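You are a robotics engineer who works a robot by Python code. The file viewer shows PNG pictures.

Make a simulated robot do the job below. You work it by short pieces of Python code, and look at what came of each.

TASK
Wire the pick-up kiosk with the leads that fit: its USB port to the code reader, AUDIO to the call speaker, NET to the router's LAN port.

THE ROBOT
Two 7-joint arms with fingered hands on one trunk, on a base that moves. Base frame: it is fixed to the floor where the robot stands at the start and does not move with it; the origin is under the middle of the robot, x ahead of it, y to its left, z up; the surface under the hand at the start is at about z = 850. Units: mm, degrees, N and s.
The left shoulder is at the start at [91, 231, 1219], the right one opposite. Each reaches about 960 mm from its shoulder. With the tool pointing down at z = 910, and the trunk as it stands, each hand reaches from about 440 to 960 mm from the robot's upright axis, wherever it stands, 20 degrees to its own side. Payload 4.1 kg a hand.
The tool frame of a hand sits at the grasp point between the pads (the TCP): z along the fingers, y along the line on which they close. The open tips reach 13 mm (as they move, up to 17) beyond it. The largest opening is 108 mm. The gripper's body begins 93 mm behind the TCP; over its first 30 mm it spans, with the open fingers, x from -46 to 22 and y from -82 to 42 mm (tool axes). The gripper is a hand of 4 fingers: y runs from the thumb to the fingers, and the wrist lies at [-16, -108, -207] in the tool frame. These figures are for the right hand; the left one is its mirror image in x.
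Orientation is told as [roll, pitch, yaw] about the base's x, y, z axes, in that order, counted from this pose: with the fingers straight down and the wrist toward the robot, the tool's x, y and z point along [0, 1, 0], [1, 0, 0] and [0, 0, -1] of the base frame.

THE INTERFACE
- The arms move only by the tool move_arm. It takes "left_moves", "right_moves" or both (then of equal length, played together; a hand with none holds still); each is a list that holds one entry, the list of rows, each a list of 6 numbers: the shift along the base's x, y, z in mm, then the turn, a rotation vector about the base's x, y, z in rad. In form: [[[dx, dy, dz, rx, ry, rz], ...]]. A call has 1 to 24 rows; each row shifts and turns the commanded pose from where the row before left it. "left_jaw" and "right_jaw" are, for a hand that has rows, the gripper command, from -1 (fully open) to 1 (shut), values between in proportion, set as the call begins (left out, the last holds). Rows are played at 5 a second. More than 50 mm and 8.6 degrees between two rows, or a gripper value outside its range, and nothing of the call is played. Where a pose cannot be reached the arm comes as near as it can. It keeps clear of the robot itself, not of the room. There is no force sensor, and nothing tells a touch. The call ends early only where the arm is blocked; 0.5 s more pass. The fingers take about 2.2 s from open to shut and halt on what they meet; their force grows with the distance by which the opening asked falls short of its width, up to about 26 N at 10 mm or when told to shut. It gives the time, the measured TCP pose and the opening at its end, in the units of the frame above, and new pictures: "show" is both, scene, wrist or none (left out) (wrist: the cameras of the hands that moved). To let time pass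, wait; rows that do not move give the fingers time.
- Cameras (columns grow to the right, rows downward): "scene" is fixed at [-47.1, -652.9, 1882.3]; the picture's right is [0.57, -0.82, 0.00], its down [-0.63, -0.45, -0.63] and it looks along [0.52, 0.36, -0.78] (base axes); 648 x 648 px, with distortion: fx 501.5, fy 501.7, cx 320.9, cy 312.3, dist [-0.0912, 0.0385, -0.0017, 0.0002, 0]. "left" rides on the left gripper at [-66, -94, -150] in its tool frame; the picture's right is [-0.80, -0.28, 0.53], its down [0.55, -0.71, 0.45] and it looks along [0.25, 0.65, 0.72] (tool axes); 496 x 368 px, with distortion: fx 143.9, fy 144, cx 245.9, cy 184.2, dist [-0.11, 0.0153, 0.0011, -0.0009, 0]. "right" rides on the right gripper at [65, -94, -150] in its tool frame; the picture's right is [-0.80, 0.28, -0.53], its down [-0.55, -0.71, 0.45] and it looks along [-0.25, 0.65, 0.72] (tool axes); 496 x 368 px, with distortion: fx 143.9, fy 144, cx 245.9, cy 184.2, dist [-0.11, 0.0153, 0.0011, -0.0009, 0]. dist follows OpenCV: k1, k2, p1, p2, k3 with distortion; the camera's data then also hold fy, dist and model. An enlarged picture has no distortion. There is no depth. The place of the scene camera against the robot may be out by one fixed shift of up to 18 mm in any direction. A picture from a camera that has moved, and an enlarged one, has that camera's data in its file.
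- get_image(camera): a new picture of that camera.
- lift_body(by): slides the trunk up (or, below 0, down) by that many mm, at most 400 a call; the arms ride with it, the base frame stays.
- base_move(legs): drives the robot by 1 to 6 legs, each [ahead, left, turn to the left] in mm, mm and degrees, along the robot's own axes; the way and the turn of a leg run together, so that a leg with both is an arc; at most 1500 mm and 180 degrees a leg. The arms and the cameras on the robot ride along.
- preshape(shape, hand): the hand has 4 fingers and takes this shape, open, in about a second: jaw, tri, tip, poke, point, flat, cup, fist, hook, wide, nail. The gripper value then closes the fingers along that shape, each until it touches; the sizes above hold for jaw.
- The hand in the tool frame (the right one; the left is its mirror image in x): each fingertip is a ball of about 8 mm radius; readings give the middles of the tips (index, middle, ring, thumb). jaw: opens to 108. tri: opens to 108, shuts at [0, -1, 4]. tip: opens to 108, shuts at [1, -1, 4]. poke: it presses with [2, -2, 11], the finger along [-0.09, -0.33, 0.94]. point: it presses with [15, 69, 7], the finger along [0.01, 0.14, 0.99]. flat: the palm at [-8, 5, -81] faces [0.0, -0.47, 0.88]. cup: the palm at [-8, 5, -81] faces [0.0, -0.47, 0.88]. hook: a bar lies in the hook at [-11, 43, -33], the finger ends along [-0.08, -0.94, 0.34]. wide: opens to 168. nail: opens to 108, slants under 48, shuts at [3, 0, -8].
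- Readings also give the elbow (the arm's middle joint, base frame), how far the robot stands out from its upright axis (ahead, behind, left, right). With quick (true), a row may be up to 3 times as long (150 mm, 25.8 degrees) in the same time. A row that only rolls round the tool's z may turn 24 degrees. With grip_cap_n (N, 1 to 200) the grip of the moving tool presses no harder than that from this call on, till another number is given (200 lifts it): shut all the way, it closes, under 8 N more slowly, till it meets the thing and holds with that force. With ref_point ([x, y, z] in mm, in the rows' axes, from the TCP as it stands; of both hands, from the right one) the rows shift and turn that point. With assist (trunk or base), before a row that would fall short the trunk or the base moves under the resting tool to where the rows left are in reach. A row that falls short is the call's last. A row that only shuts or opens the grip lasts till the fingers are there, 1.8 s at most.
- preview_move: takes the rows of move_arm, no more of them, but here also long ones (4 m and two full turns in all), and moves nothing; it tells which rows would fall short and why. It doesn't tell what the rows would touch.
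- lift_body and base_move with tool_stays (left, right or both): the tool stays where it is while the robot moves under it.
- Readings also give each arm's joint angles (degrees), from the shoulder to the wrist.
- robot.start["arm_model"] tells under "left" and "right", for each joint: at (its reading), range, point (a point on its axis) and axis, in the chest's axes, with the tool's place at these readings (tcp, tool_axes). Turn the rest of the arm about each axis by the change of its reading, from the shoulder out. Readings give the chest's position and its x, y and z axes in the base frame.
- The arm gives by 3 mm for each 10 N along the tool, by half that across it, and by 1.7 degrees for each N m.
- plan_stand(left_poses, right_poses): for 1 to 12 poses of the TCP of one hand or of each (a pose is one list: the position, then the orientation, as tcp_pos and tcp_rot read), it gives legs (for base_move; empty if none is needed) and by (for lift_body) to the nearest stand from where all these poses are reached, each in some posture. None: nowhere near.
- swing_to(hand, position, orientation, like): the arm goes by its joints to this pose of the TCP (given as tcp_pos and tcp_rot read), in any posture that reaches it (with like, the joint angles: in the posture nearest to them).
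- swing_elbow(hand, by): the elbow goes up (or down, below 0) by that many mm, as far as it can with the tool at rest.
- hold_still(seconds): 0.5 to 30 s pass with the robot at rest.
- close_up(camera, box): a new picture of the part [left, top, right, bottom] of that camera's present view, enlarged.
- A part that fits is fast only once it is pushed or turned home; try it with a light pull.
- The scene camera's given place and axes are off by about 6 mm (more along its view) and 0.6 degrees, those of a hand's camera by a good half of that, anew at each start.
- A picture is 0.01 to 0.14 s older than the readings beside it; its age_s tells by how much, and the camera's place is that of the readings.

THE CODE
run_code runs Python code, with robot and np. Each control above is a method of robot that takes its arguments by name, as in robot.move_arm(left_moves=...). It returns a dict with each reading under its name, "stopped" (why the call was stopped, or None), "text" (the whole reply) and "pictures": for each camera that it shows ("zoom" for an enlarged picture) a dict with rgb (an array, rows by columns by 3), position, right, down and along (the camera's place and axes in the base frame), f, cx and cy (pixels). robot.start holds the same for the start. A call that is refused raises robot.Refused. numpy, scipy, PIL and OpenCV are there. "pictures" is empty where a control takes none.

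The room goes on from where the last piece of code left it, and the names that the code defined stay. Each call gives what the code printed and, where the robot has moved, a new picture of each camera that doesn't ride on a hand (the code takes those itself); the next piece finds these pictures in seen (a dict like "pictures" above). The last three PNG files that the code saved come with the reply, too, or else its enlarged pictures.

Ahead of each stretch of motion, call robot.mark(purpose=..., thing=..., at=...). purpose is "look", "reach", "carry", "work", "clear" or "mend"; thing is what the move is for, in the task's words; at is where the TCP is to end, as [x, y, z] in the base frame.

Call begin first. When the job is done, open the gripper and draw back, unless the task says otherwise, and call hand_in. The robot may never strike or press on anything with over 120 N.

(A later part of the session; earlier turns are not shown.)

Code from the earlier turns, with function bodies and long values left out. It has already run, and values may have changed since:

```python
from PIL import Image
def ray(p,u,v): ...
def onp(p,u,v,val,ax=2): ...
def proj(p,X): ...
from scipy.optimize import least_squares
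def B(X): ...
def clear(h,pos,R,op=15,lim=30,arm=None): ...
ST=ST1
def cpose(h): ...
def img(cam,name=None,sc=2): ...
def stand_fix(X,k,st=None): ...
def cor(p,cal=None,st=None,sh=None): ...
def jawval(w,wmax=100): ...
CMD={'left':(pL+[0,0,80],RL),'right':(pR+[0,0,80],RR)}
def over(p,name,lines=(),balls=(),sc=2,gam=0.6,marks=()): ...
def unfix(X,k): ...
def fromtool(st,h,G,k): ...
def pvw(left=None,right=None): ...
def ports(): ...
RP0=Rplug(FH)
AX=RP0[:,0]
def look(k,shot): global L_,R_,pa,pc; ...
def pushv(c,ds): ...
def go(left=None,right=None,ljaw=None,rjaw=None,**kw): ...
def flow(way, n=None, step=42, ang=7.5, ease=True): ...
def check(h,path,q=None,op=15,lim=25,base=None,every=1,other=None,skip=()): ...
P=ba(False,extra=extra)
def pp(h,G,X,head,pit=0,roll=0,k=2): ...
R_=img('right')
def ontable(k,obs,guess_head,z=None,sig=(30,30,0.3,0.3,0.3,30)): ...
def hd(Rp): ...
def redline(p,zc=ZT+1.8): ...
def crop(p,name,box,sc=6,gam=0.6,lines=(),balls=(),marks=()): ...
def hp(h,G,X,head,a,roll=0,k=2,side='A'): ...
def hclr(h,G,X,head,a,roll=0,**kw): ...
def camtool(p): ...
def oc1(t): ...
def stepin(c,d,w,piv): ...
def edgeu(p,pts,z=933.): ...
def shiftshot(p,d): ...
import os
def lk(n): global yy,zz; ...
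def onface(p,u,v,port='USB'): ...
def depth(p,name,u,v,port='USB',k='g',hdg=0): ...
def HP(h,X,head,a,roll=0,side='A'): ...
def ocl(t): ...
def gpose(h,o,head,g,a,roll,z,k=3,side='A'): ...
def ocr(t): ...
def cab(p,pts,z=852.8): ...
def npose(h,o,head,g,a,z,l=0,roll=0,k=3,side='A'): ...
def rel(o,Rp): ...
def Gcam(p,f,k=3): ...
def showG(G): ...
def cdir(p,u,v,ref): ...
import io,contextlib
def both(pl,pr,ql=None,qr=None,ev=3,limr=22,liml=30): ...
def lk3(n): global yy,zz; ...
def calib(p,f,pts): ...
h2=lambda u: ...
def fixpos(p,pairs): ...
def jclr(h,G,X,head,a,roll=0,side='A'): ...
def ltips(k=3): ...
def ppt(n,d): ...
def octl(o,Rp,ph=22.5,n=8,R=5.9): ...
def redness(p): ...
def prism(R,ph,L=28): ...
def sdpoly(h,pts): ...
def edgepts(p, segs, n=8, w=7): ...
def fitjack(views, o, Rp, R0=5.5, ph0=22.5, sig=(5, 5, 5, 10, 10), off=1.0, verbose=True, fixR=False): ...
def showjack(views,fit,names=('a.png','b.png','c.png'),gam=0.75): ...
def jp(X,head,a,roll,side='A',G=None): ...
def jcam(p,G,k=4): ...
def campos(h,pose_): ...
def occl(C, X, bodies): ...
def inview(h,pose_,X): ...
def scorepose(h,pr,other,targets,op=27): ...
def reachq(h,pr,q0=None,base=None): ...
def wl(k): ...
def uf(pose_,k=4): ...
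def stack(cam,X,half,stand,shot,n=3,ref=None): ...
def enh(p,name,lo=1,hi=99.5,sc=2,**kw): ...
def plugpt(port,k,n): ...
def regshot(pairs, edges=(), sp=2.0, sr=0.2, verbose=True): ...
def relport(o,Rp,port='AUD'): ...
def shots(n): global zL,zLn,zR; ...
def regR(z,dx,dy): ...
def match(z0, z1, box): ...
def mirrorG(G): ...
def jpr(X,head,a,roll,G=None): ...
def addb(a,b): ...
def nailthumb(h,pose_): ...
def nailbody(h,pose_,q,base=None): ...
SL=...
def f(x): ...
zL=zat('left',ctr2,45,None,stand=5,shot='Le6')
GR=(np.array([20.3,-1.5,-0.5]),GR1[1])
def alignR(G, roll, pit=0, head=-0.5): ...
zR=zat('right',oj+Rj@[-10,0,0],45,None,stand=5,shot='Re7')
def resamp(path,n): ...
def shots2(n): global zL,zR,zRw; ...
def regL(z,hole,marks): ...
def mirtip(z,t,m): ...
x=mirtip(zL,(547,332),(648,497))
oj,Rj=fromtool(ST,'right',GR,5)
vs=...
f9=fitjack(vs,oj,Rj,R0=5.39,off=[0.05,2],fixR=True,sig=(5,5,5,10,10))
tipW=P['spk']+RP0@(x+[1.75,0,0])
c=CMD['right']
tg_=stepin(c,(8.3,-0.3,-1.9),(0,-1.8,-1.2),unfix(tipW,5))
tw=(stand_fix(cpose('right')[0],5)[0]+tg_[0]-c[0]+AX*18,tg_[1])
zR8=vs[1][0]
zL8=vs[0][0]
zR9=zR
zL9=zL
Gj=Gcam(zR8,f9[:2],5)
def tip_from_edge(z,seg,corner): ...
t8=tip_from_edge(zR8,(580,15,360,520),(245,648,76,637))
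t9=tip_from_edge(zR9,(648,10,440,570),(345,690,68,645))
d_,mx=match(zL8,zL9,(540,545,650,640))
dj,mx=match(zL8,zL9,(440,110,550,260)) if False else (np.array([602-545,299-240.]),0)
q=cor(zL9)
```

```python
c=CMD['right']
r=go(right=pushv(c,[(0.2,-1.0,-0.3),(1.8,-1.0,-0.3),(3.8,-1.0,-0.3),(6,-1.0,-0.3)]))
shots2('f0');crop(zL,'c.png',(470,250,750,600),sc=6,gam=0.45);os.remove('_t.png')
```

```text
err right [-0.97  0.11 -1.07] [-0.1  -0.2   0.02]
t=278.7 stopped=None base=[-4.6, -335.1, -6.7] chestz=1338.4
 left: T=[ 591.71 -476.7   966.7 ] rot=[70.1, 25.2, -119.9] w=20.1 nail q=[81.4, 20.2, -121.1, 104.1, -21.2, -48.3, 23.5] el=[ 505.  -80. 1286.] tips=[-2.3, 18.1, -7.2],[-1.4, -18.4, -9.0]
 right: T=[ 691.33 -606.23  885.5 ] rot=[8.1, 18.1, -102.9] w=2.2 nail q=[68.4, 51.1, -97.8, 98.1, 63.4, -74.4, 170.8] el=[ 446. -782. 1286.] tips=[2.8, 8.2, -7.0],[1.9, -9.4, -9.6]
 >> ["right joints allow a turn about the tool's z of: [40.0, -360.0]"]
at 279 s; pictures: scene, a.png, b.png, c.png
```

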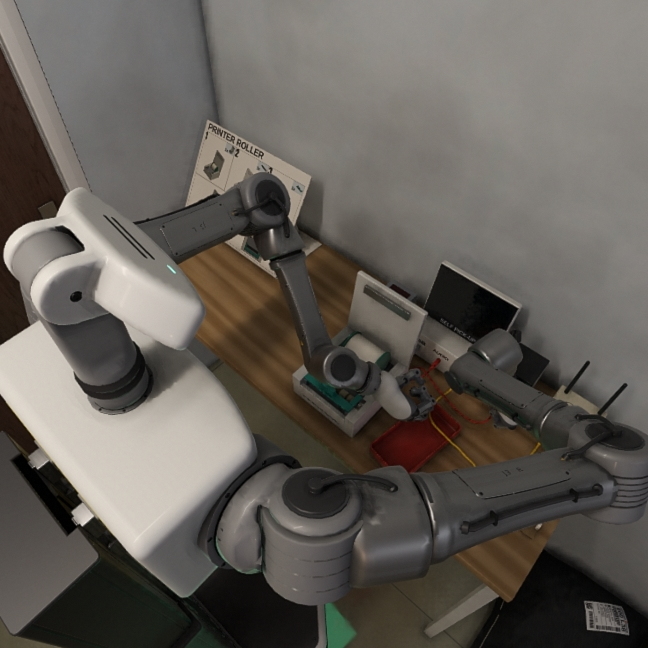

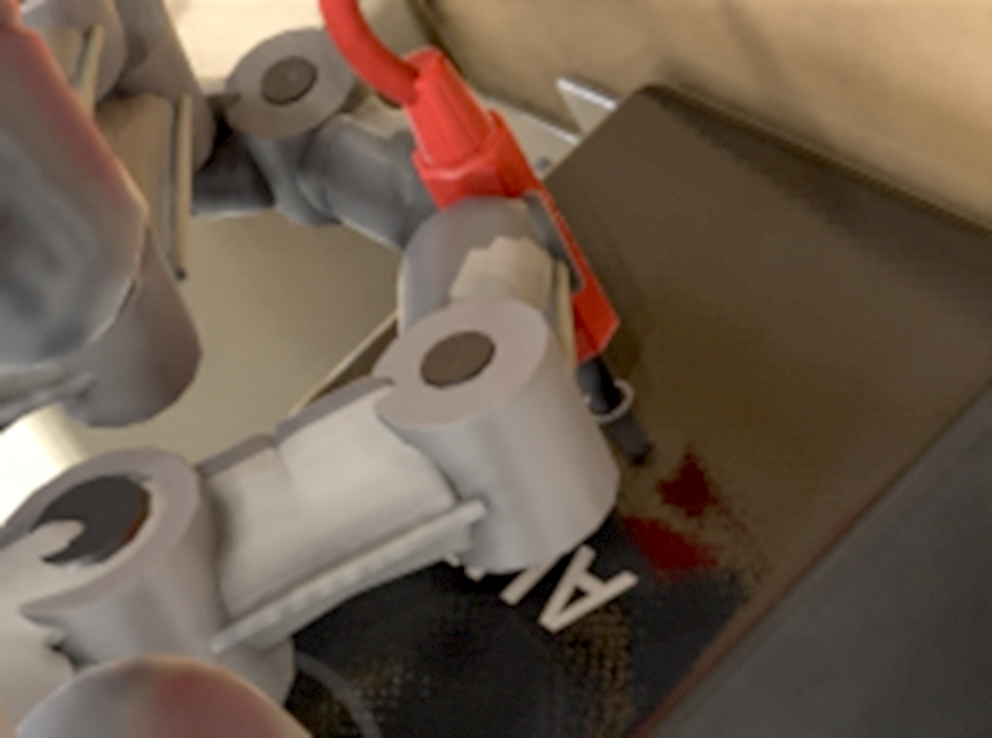

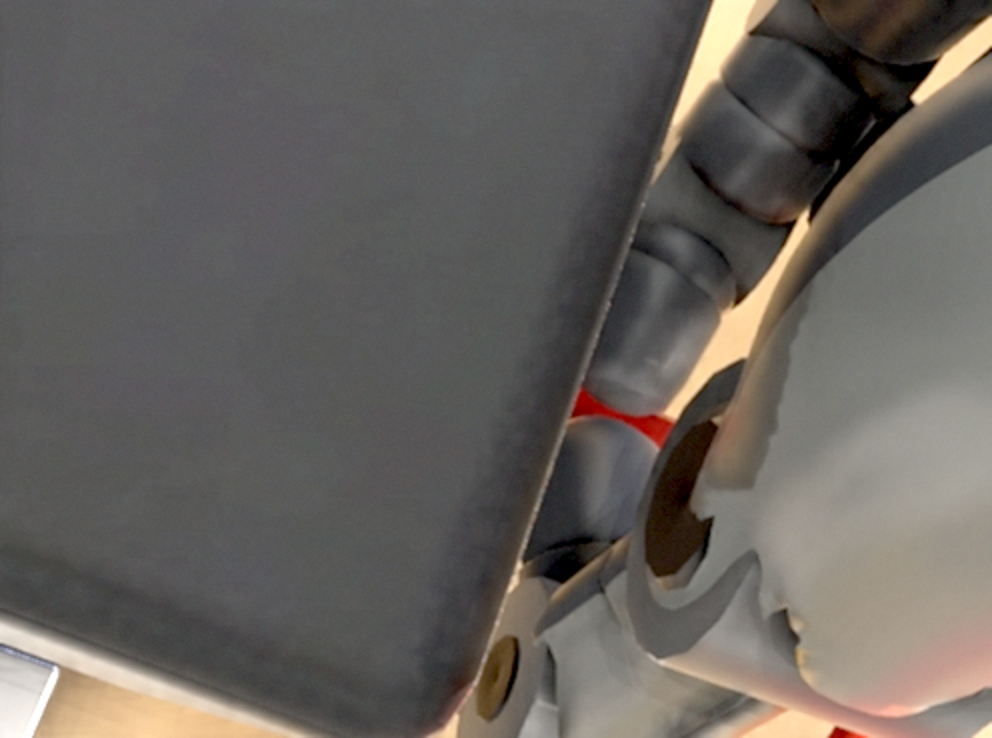

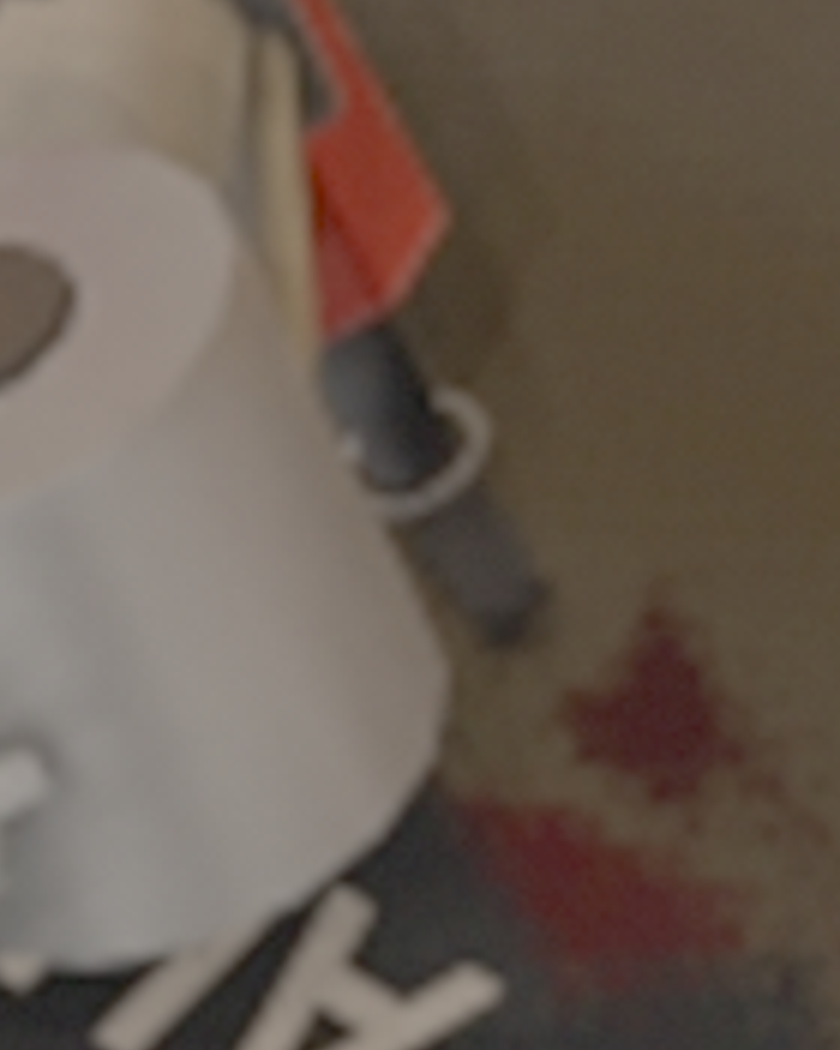

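```python
d_,mx=match(zL8,zL,(545,545,650,640));print(d_,mx)
regL(zL,(608+d_[0],402+d_[1]),dict(Abl=(637+d_[0],577+d_[1]),Atop=(553+d_[0],632+d_[1])))
print('rel',depth(zL,'rel',422,68,'spk','r'),'r0',depth(zL,'r0',457,152,'spk','r'))
crop(zL,'a.png',(380,20,700,440),sc=5,gam=0.5,lines=octl(P['spk']-AX*10.3,RP0,6,8,5.39));os.remove('_t.png')
tip_from_edge(zR,(705,10,525,560),(432,730,58,665))-t8+x
```

```text
[-1.5 -1.5] 0.96
Lf0 [-0.26  0.83 -0.04 -0.05  0.02  0.05] res [ 0.2  0.   0.1  1.  -2.9 -1.7]
rel [-10.11  -1.05] r0 [-9.52  0.28]
edge u 2.15 corner [  3.09  39.27 110.75] bracket [ 12.12  40.86 -35.75] tip centre [ 3.64  0.08 -1.58] cam [ 17.5  41.8 173.5]
at 279 s; pictures: a.png
```

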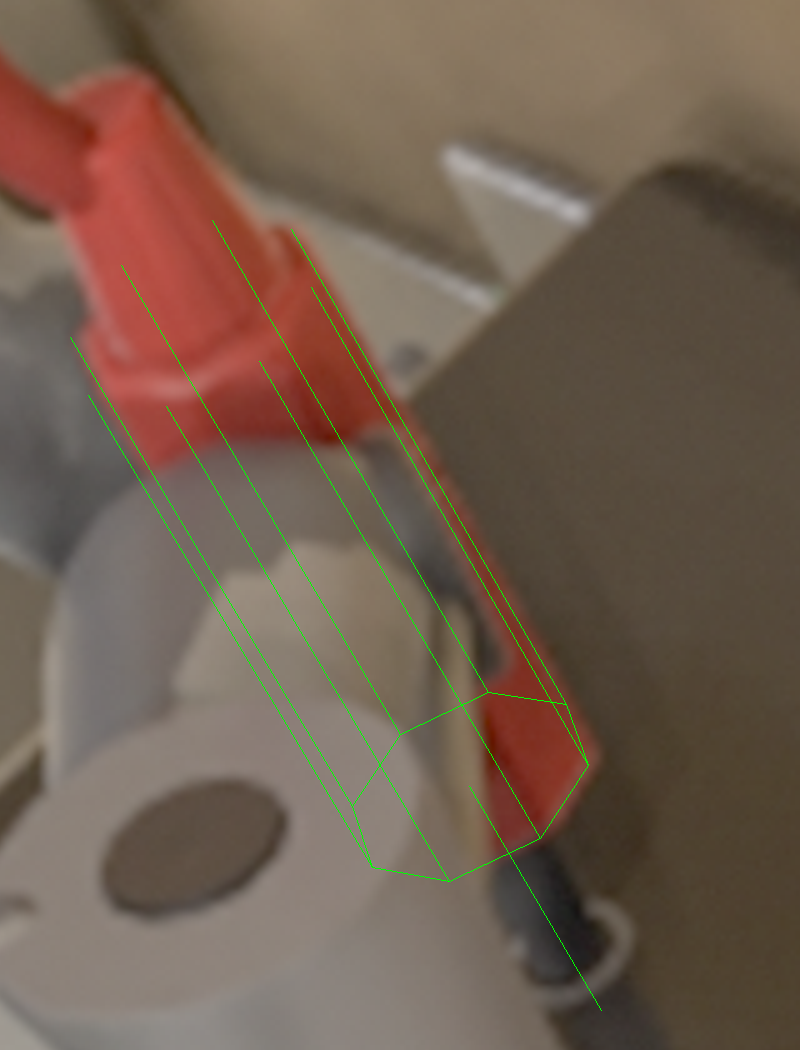

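```python
c=CMD['right']
r=go(right=pushv(c,[(2.5,0,0.3),(5,0,0.4),(7.5,0,0.4),(10,0,0.4),(12.5,0,0.4),(12.5,0,0.4)]))
shots2('f1')
d_,mx=match(zL8,zL,(625,70,760,150));print(d_,mx)
regL(zL,(608+d_[0],402+d_[1]),dict(Abl=(637+d_[0],577+d_[1]),Atop=(553+d_[0],632+d_[1])))
crop(zL,'c.png',(400,60,720,480),sc=5,gam=0.5,lines=octl(P['spk'],RP0,6,8,5.39));os.remove('_t.png')
```

```text
err right [-3.71  1.15  0.83] [-0.08 -0.11  0.06]
t=280.4 stopped=None base=[-4.6, -335.1, -6.6] chestz=1338.2
 left: T=[ 590.57 -476.44  966.4 ] rot=[70.1, 25.2, -119.9] w=20.1 nail q=[81.4, 20.2, -121.1, 104.0, -21.2, -48.2, 23.6] el=[ 505.  -80. 1286.] tips=[-2.3, 18.1, -7.2],[-1.4, -18.4, -9.0]
 right: T=[ 701.09 -605.3   887.8 ] rot=[8.0, 18.1, -102.9] w=2.1 nail q=[68.7, 50.2, -97.3, 95.6, 64.4, -74.3, 168.9] el=[ 449. -775. 1283.] tips=[2.8, 8.2, -7.0],[1.9, -9.4, -9.6]
 >> ["right joints allow a turn about the tool's z of: [40.0, -360.0]"]
[-14.5   2.5] 0.95
Lf1 [ 0.55  0.5   0.01 -0.03  0.09  0.05] res [ 0.2  0.1 -0.1  0.7 -3.  -2.1]
at 280 s; pictures: scene, a.png, b.png, c.png
```

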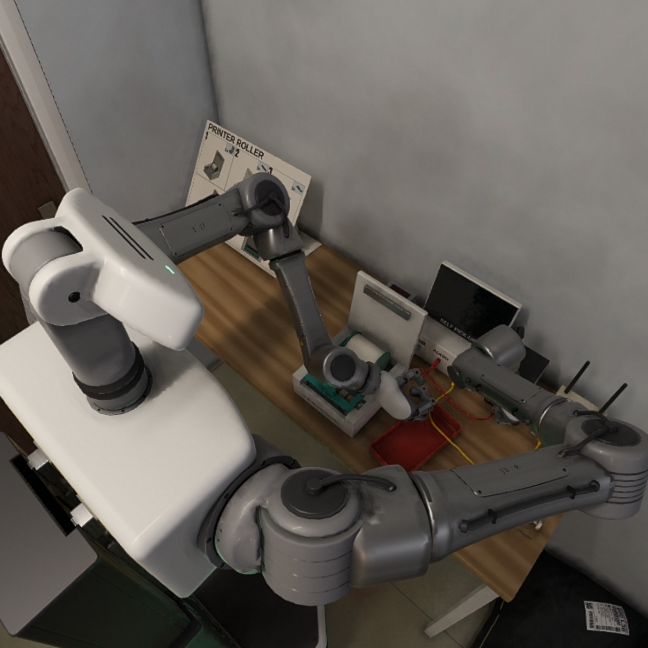

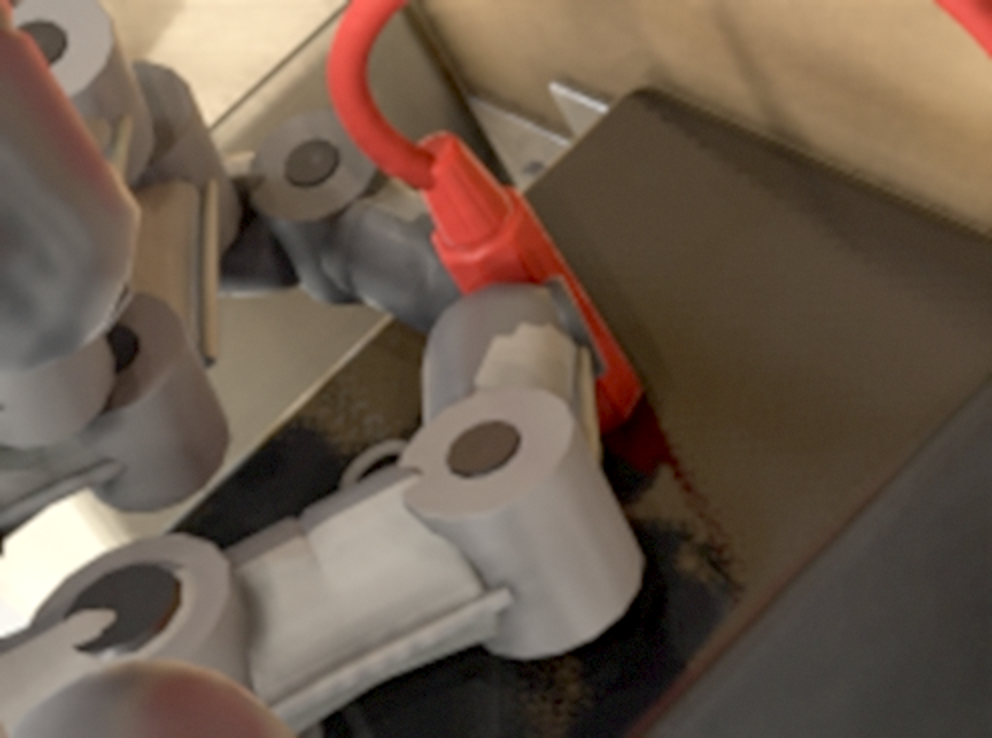

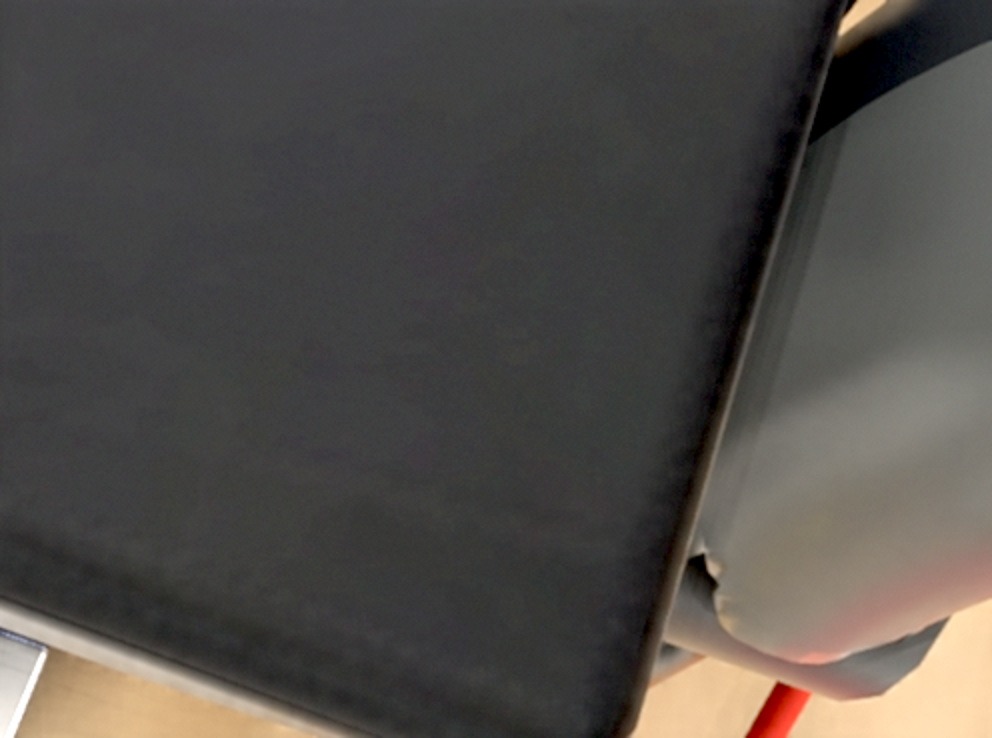

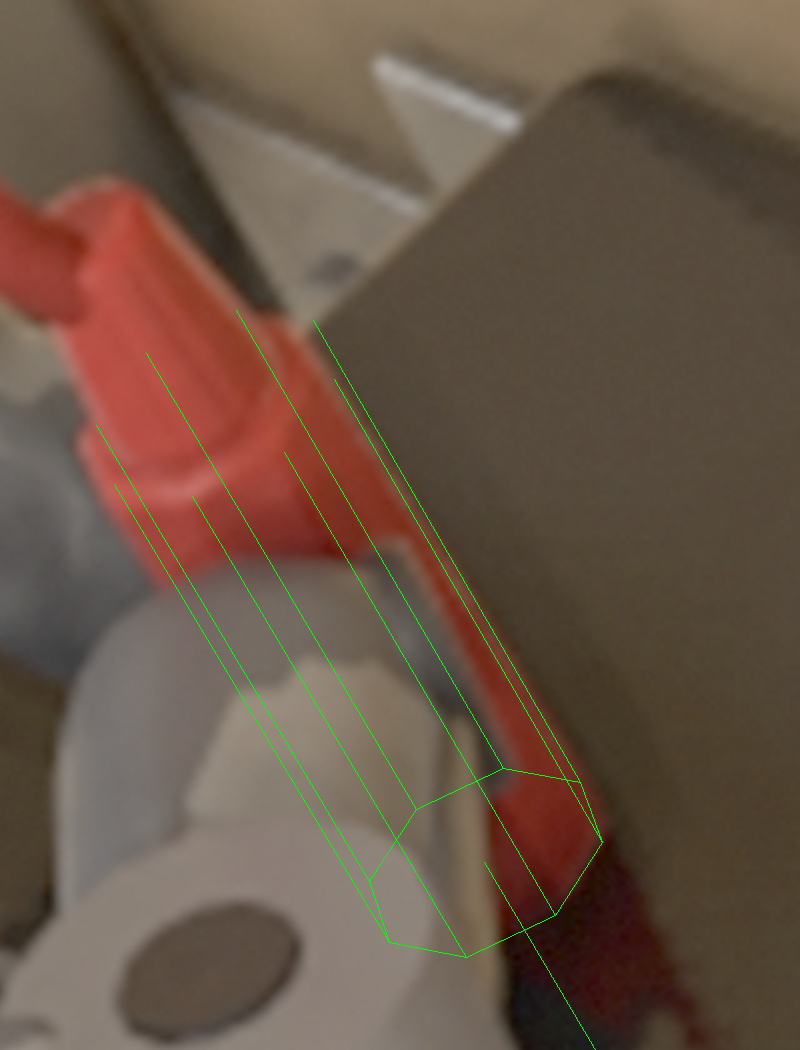

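```python
cH=CMD['right'];zLh=zL
robot.mark(purpose='work',thing="audio jack in the call speaker: light pull",at=[float(v) for v in cH[0]-AX*6])
r=go(right=pushv(cH,[(-3,0,-0.2),(-6,0,-0.3),(-6,0,-0.3)]))
shots2('f2')
d_,mx=match(zL8,zL,(625,70,760,150));print(d_,mx)
regL(zL,(608+d_[0],402+d_[1]),dict(Abl=(637+d_[0],577+d_[1]),Atop=(553+d_[0],632+d_[1])))
crop(zL,'c.png',(400,60,720,480),sc=5,gam=0.5,lines=octl(P['spk'],RP0,6,8,5.39));os.remove('_t.png')
print('corner',match(zLh,zL,(615,75,760,150)),'jack',match(zLh,zL,(420,125,530,260)),'thumb',match(zLh,zL,(420,400,560,520)))
```

```text
err right [2.1  1.78 1.13] [-0.13 -0.29 -0.11]
t=281.5 stopped=None base=[-4.4, -335.2, -6.7] chestz=1337.5
 left: T=[ 591.21 -475.15  966.4 ] rot=[70.1, 25.2, -119.9] w=20.1 nail q=[81.4, 20.2, -121.1, 104.2, -21.2, -48.4, 23.5] el=[ 507.  -78. 1283.] tips=[-2.3, 18.1, -7.2],[-1.4, -18.4, -9.0]
 right: T=[ 700.91 -604.62  887.8 ] rot=[8.2, 18.1, -103.0] w=2.2 nail q=[68.6, 50.5, -97.2, 96.3, 63.9, -74.5, 169.7] el=[ 448. -776. 1286.] tips=[3.2, 8.6, -6.9],[1.9, -9.4, -9.6]
 >> ["right joints allow a turn about the tool's z of: [40.0, -360.0]"]
[-16.   14.5] 0.947
Lf2 [ 0.71 -0.35  0.09  0.02  0.1   0.04] res [ 0.2  0.  -0.1  0.8 -3.2 -2. ]
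corner (array([-1. , 11.5]), 0.993) jack (array([ 1.5, 10.5]), 0.973) thumb (array([0.5, 8. ]), 0.996)
at 281 s; pictures: scene, a.png, b.png, c.png
```

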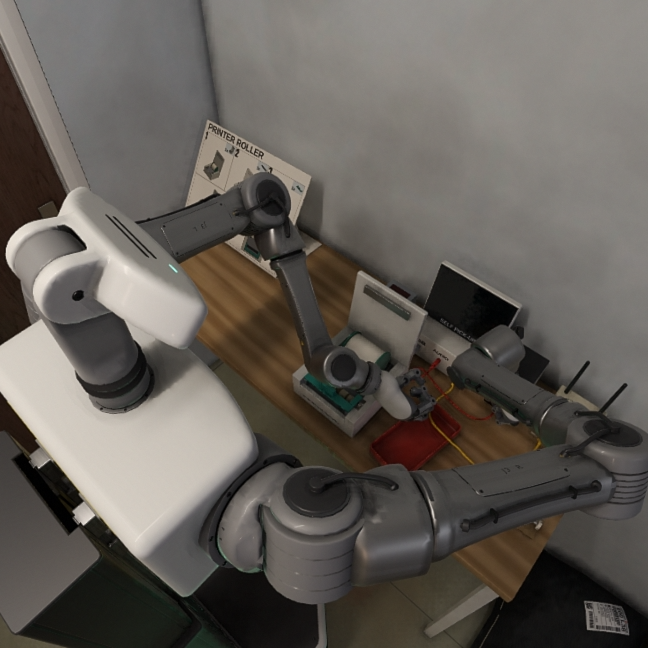

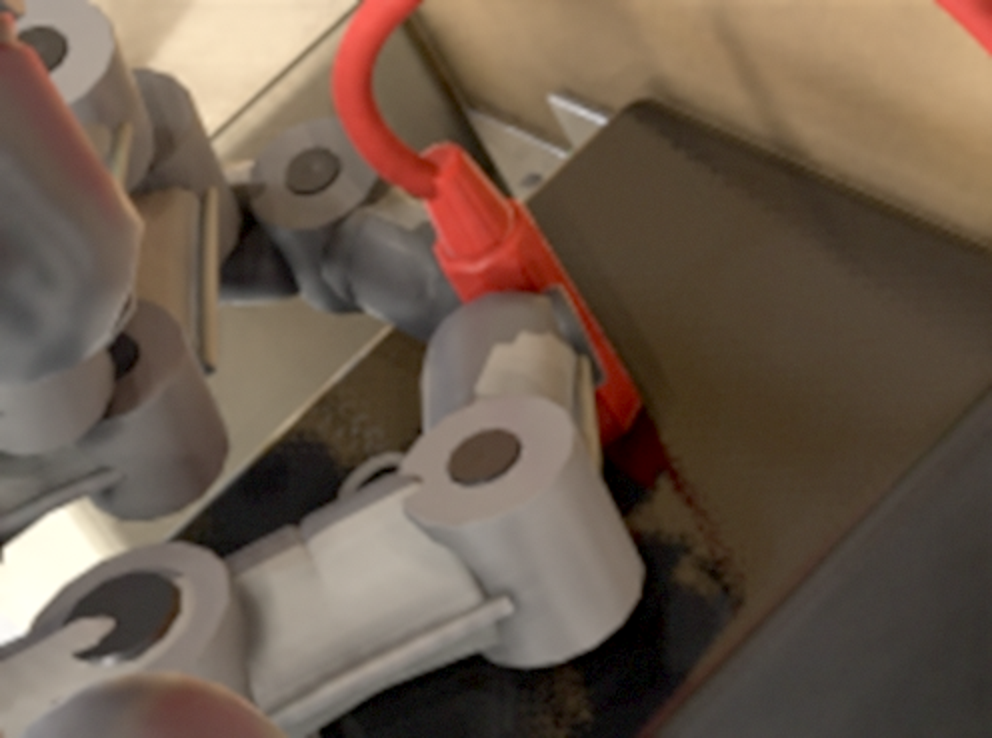

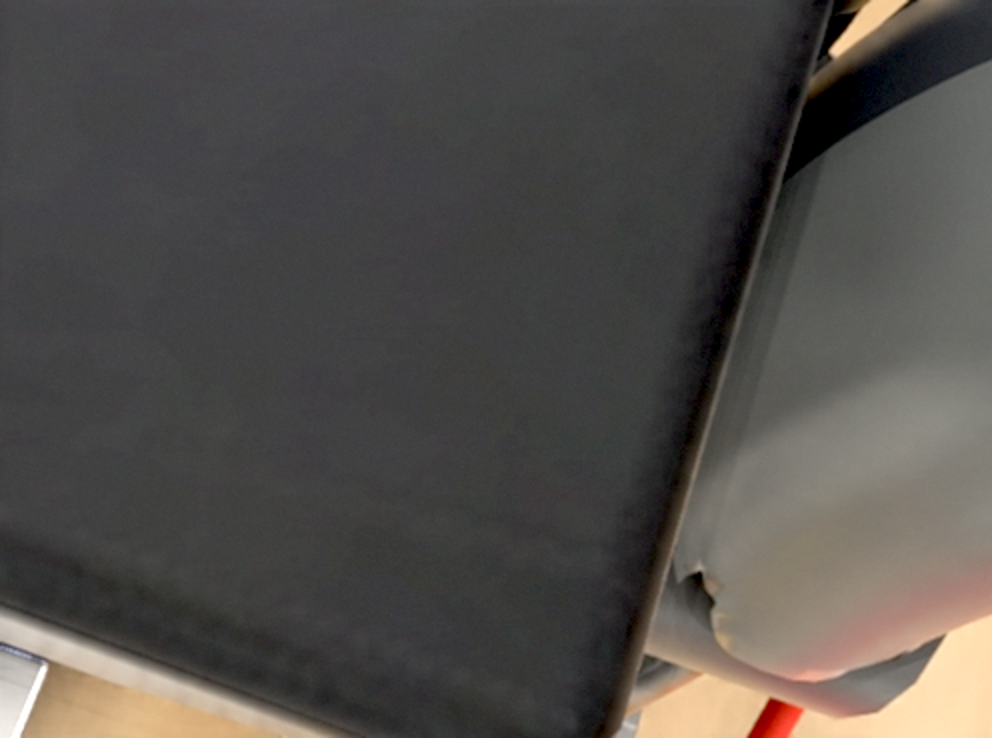

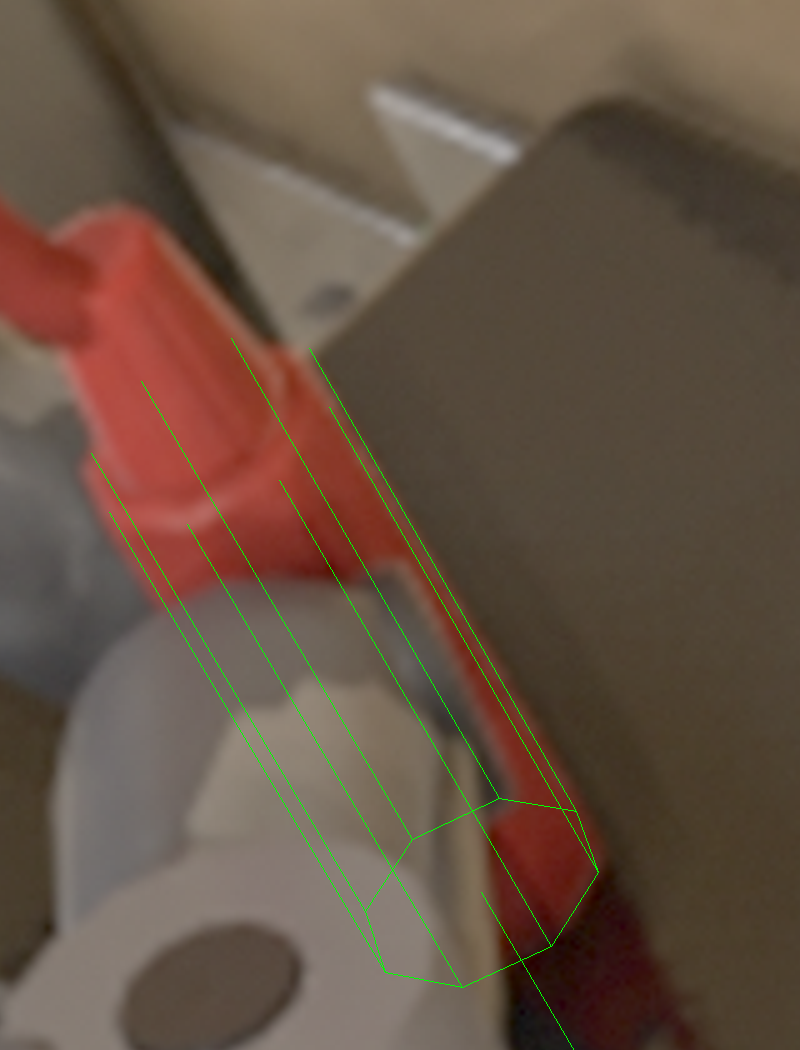

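```python
r=go(right=pushv(cH,[(-2.6,0,-0.2)]))
endR=uf(HP('right',(632,-650,1030),5,-8,15),5)
robot.mark(purpose='clear',thing='audio jack in the call speaker',at=[float(v) for v in endR[0]])
r=go(right=[CMD['right']],rjaw=jawval(22,108))
shots2('f3');over(R_ if False else img('right'),'c.png')
```

```text
err right [-1.26  1.51  1.03] [-0.13 -0.29 -0.01]
t=282.2 stopped=None base=[-4.7, -335.1, -6.7] chestz=1337.3
 left: T=[ 588.75 -476.37  967.8 ] rot=[70.1, 25.2, -119.9] w=20.1 nail q=[81.4, 20.1, -121.1, 104.1, -21.2, -48.3, 23.5] el=[ 506.  -77. 1284.] tips=[-2.3, 18.1, -7.2],[-1.4, -18.4, -9.0]
 right: T=[ 700.94 -604.92  887.8 ] rot=[8.2, 18.1, -102.9] w=2.2 nail q=[68.6, 50.3, -97.1, 95.9, 64.1, -74.4, 169.2] el=[ 448. -778. 1286.] tips=[2.1, 7.2, -6.8],[1.9, -9.4, -9.6]
 >> ["right joints allow a turn about the tool's z of: [40.0, -360.0]"]
 err right [-0.31  1.13  0.23] [-0.1  -0.2  -0.08]
t=283.7 stopped=None base=[-4.5, -335.2, -6.7] chestz=1337.5
 left: T=[ 589.18 -476.61  967.5 ] rot=[70.1, 25.2, -119.9] w=20.1 nail q=[81.4, 20.2, -121.1, 104.2, -21.2, -48.3, 23.5] el=[ 507.  -78. 1281.] tips=[-2.3, 18.1, -7.2],[-1.4, -18.4, -9.0]
 right: T=[ 701.9 -605.3  887. ] rot=[8.1, 18.1, -103.0] w=21.4 nail q=[68.6, 50.3, -97.1, 95.8, 64.1, -74.4, 169.2] el=[ 448. -778. 1286.] tips=[2.0, 19.3, -7.2],[0.2, -18.5, -8.9]
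 >> ["right joints allow a turn about the tool's z of: [40.0, -360.0]"]
at 284 s; pictures: scene, a.png, b.png, c.png
```

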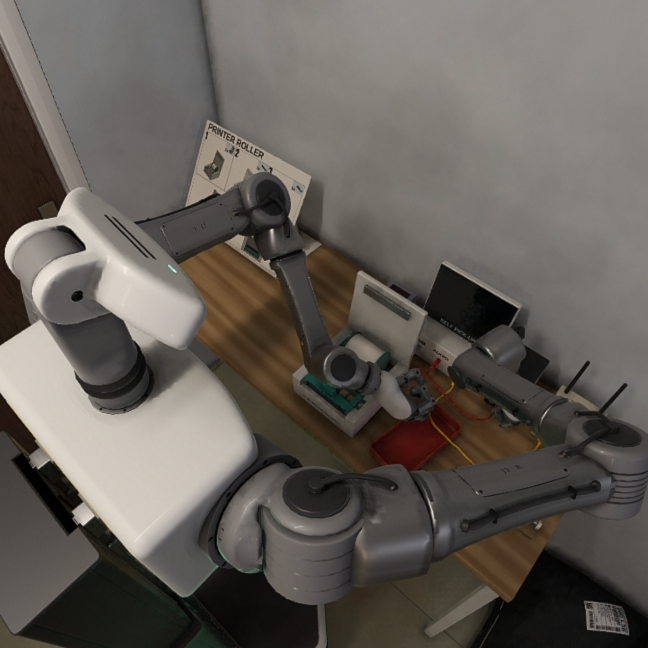

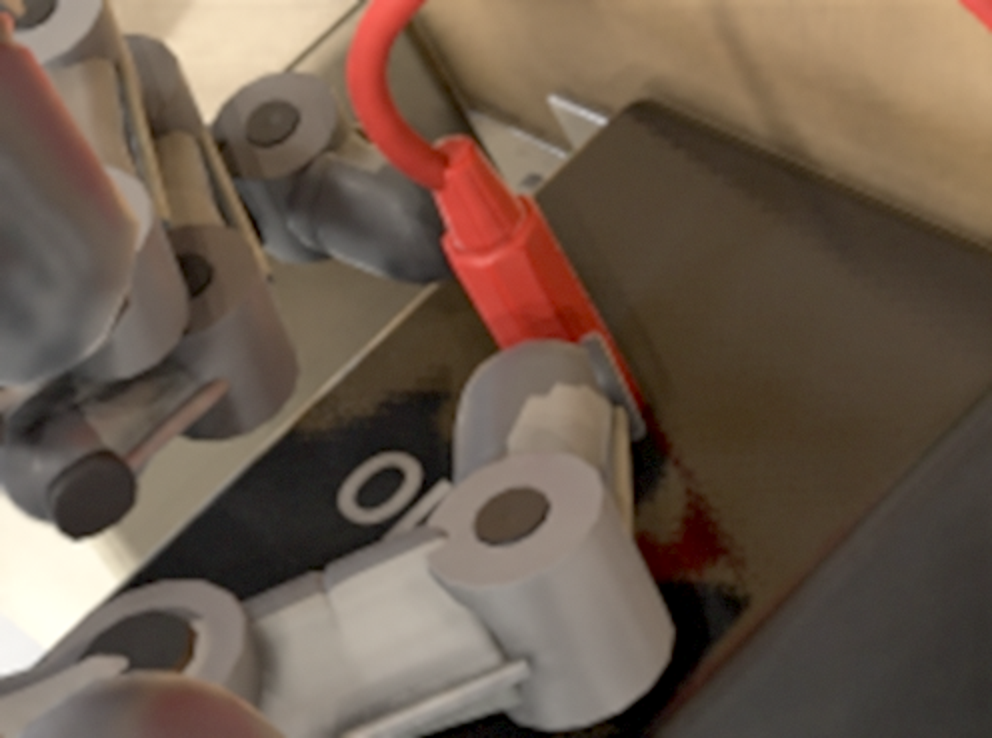

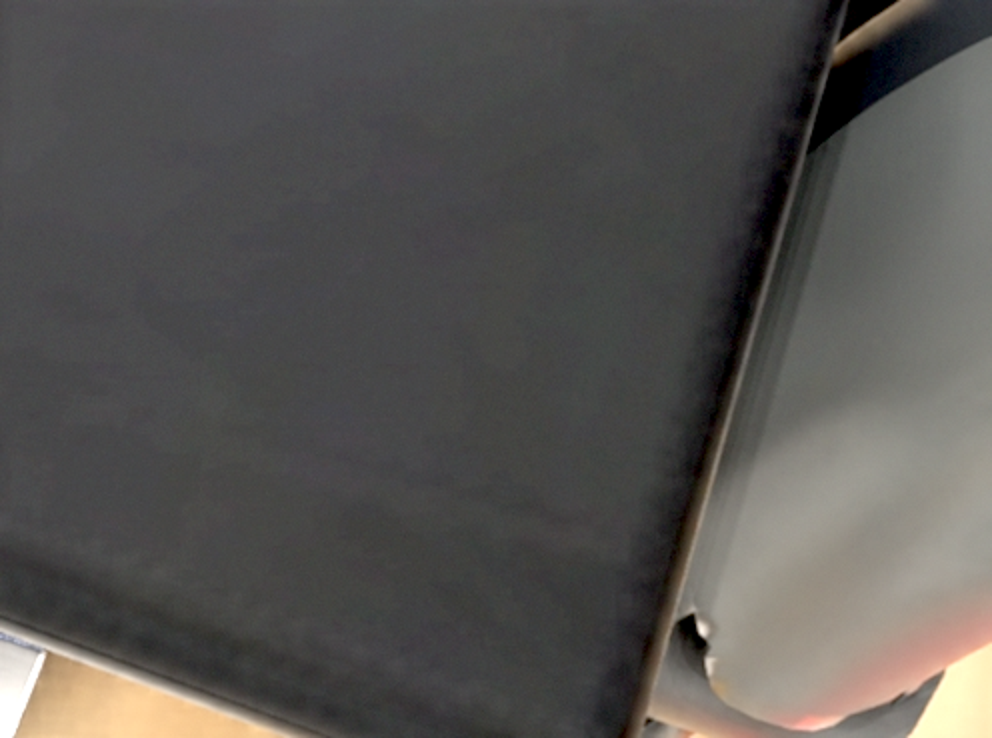

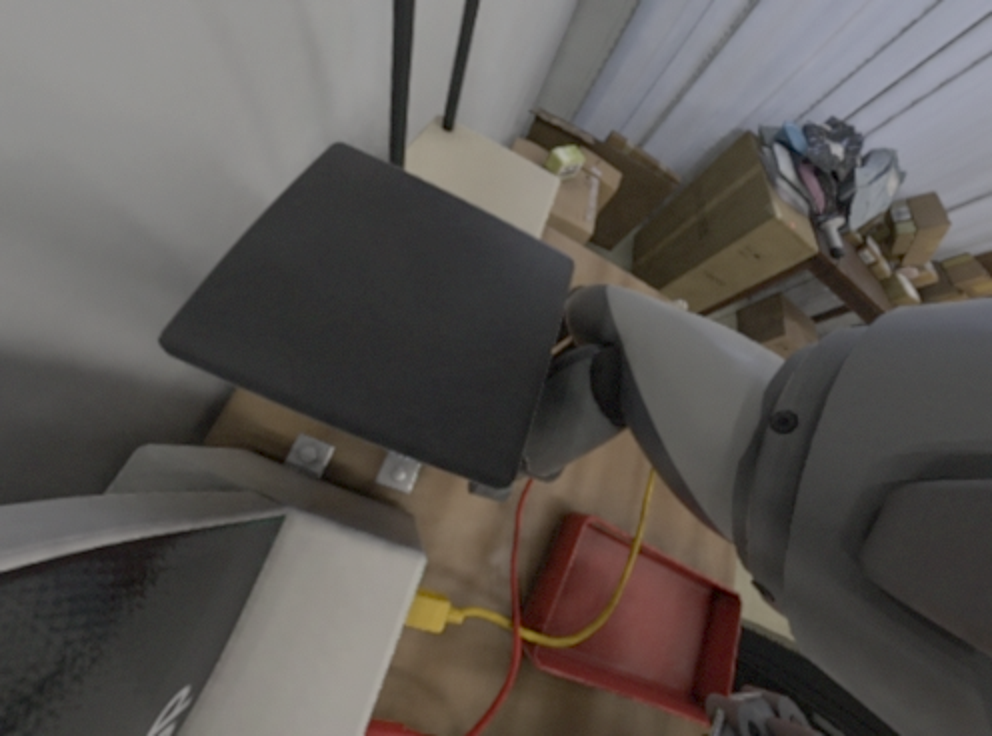

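```python
c=CMD['right'];upv=-c[1][:,2]
wr=[c,(c[0]+upv*22,c[1]),(c[0]+upv*60+B([-14,0,0]),c[1]),uf(HP('right',(625,-665,1040),18,-4,14),5)]
pr=[(c[0]+upv*8,c[1])]+flow([(c[0]+upv*8,c[1])]+wr[1:],n=11)
pl=[CMD['left']]*2+flow([CMD['left'],uf(HP('left',(580,-445,1020),-198,66,-22),5),uf(HP('left',(570,-395,1075),-190,58,-18),5)],n=10)
buf=io.StringIO()
with contextlib.redirect_stdout(buf): both(pl,pr,ev=3,limr=14,liml=30)
print(buf.getvalue());pvw(left=pl,right=pr)
```

```text
0 0 [ 701. -609. 894.] q [ 44. 42. -57. 93. 44. -98. 152.] e 0.0 ['spk:th=10', 'other fore/ring=70'] | 0 [ 590. -477. 968.] q [ 75.  23. -114. 104. -19. -46.  13.] e 0.0 [] | 
1 0 [ 699. -613. 906.] q [ 42.  42. -53.  94.  43. -101. 150.] e 0.0 ['spk:th=12'] | 0 [ 590. -477. 968.] q [ 71.  23. -110. 105. -18. -46.  7.] e 0.0 [] | 
3 0 [ 683. -622. 936.] q [ 43.  47. -54. 101.  47. -103. 154.] e 0.0 [] | 0 [ 586. -465. 988.] q [ 68.  26. -105. 110. -12. -49.  -0.] e 0.0 [] | 
6 0 [ 656. -639. 983.] q [ 50. 58. -63. 112. 55. -99. 151.] e 0.0 [] | 0 [ 579. -439. 1025.] q [ 66. 30. -99. 119. -5. -56. -5.] e 0.0 [] | 
9 0 [ 634. -655. 1023.] q [ 58. 68. -71. 120. 60. -94. 145.] e 0.0 [] | 0 [ 572. -409. 1060.] q [ 67. 33. -93. 127.  4. -64. -4.] e 0.0 [] | 
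11 0 [ 625. -664. 1040.] q [ 62. 71. -75. 122. 62. -91. 141.] e 0.0 [] | 0 [ 570. -394. 1075.] q [ 67. 35. -91. 130.  7. -67. -3.] e 0.0 [] | 

left_moves max step 16.3 3.0
right_moves max step 19.2 3.9
every row is in reach
at 284 s; pictures: scene
```

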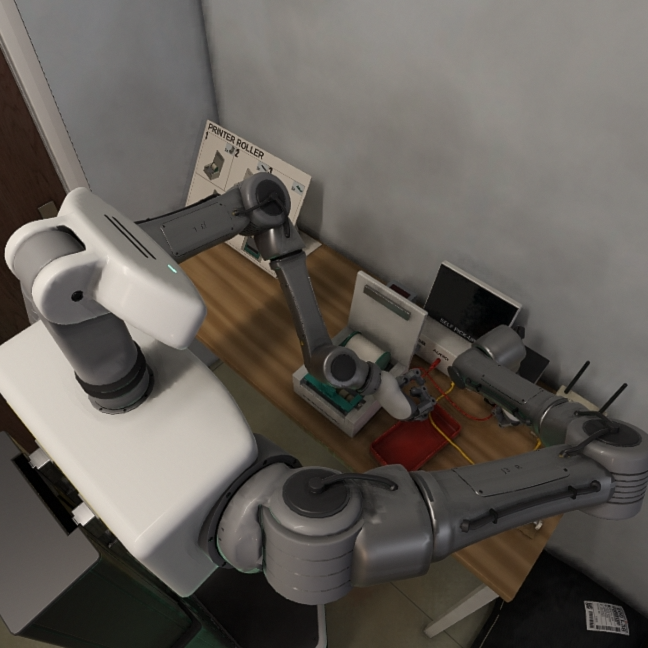

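```python
r=go(left=pl,right=pr,ljaw=jawval(42,108),rjaw=jawval(45,108))
look(5,'g0')
zA=stack('left',P['spk']+RP0@[-12,0,3],40,5,'Lg0');enh(zA,'a.png',gam=0.6)
zB=stack('right',P['AUD']+RP0@[-15,0,0],95,5,'Rg0');enh(zB,'b.png',gam=0.8)
zC=stack('right',P['spk']+RP0@[-15,-55,0],100,5,'Rg0');enh(zC,'c.png',gam=0.7)
```

```text
err left [1.16 1.66 0.2 ] [-0.03 -0.09 -0.13]
 err right [0.21 0.19 0.9 ] [ 0.13 -0.17 -0.25]
t=286.7 stopped=None base=[-4.6, -335.1, -6.7] chestz=1334.1
 left: T=[ 570.71 -391.86 1075.2 ] rot=[58.1, 18.0, -107.3] w=42.2 nail q=[93.8, 34.2, -117.2, 129.5, -0.1, -58.5, 30.1] el=[ 503.  -17. 1392.] tips=[-1.4, 28.9, -7.4],[1.5, -29.9, -9.1]
 right: T=[ 624.76 -663.33 1040.9 ] rot=[4.2, 14.1, -79.4] w=45.4 nail q=[80.2, 73.5, -97.6, 124.0, 65.4, -80.5, 147.3] el=[ 372. -863. 1398.] tips=[-0.5, 30.1, -8.7],[-0.8, -31.0, -8.5]
 >> ["left joints allow a turn about the tool's z of: [50.0, -170.0]", "right joints allow a turn about the tool's z of: [90.0, -360.0]"]
at 287 s; pictures: scene, a.png, b.png, c.png
```

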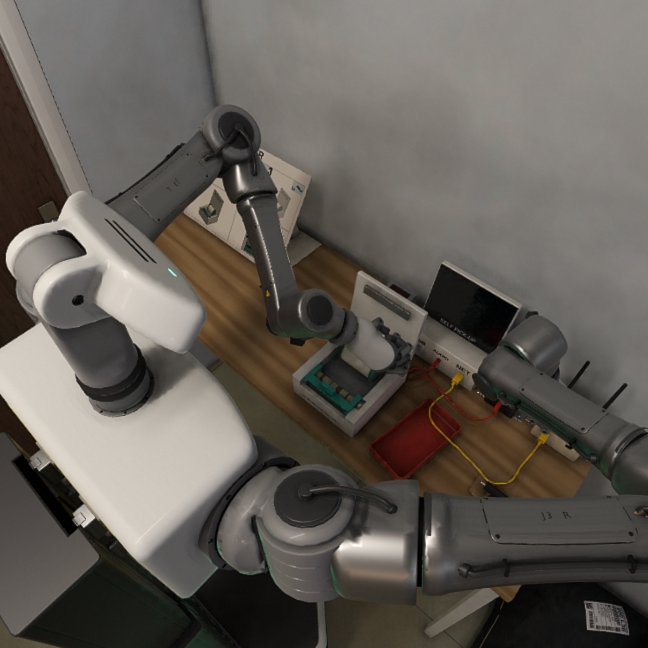

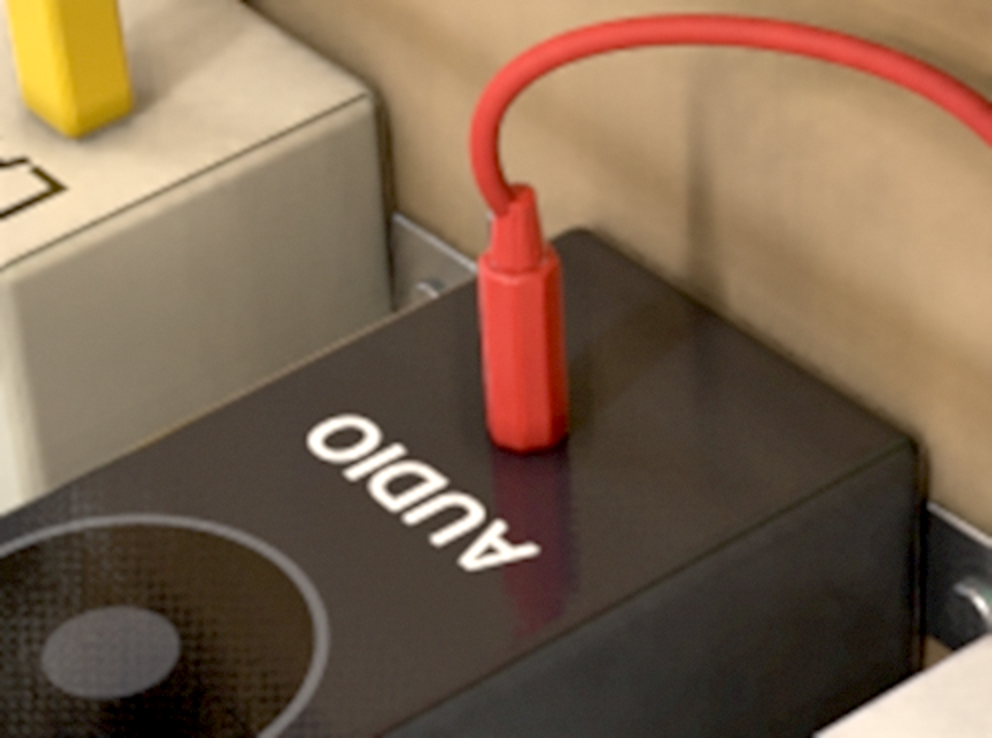

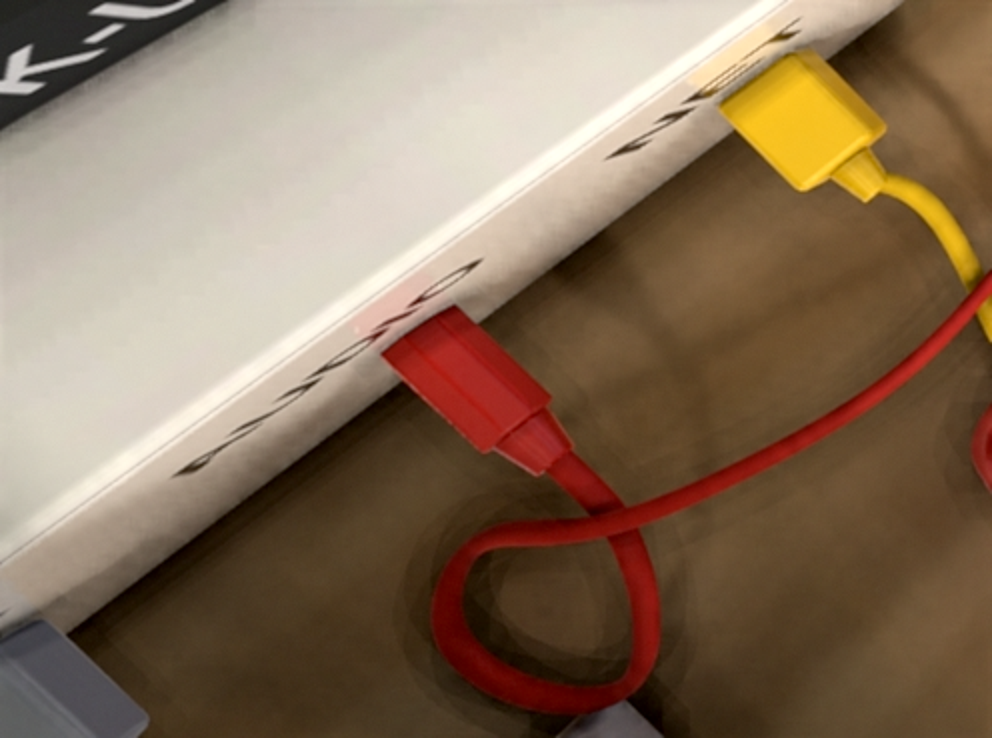

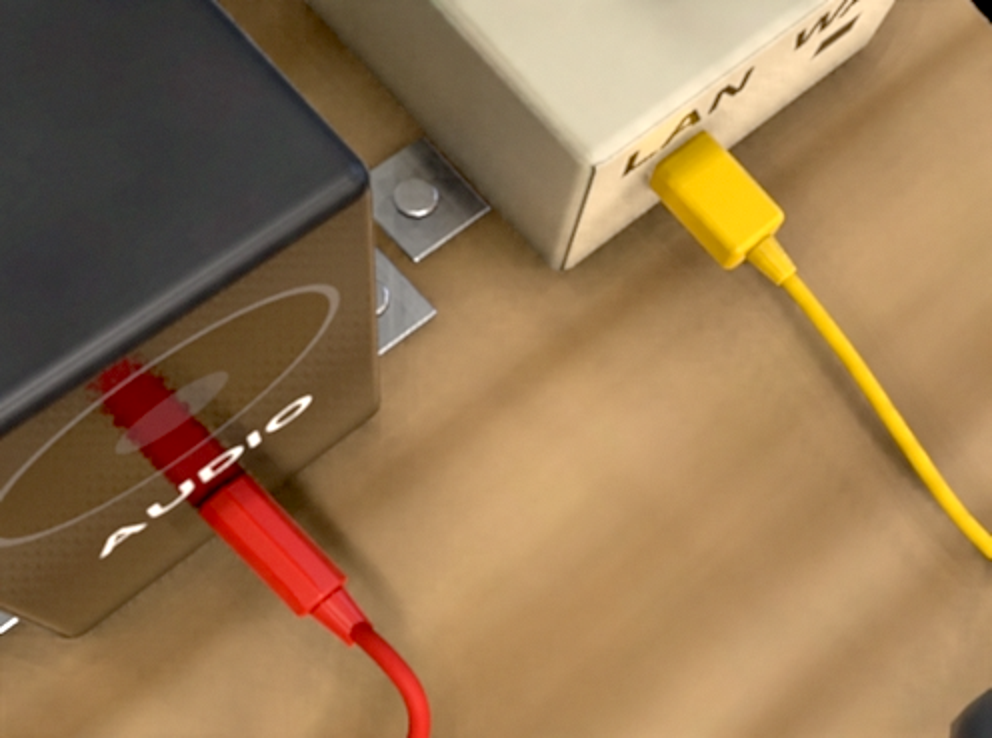

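```python
zD=stack('right',P['USB']+RP0@[-15,55,0],120,5,'Rg0');enh(zD,'a.png',gam=0.7)
zE=stack('scene',P['AUD']+RP0@[-15,0,0],75,None,None);enh(zE,'b.png',gam=0.8,sc=1.5,lines=octl(P['AUD'],RP0,14,8,5.39)[:8])
s0=robot.start['pictures']['scene']['rgb'];s1=img('scene')['rgb']
im=np.concatenate([s0[100:620,150:640],s1[100:620,150:640]],1);Image.fromarray(im.astype('uint8')).resize((im.shape[1]*3//2,im.shape[0]*3//2),Image.BICUBIC).save('c.png')
print(clear('left',*cpose('left'),op=42,lim=80),clear('right',*cpose('right'),op=45,lim=80))
```

```text
['lid:th=69'] []
at 287 s; pictures: a.png, b.png, c.png
```

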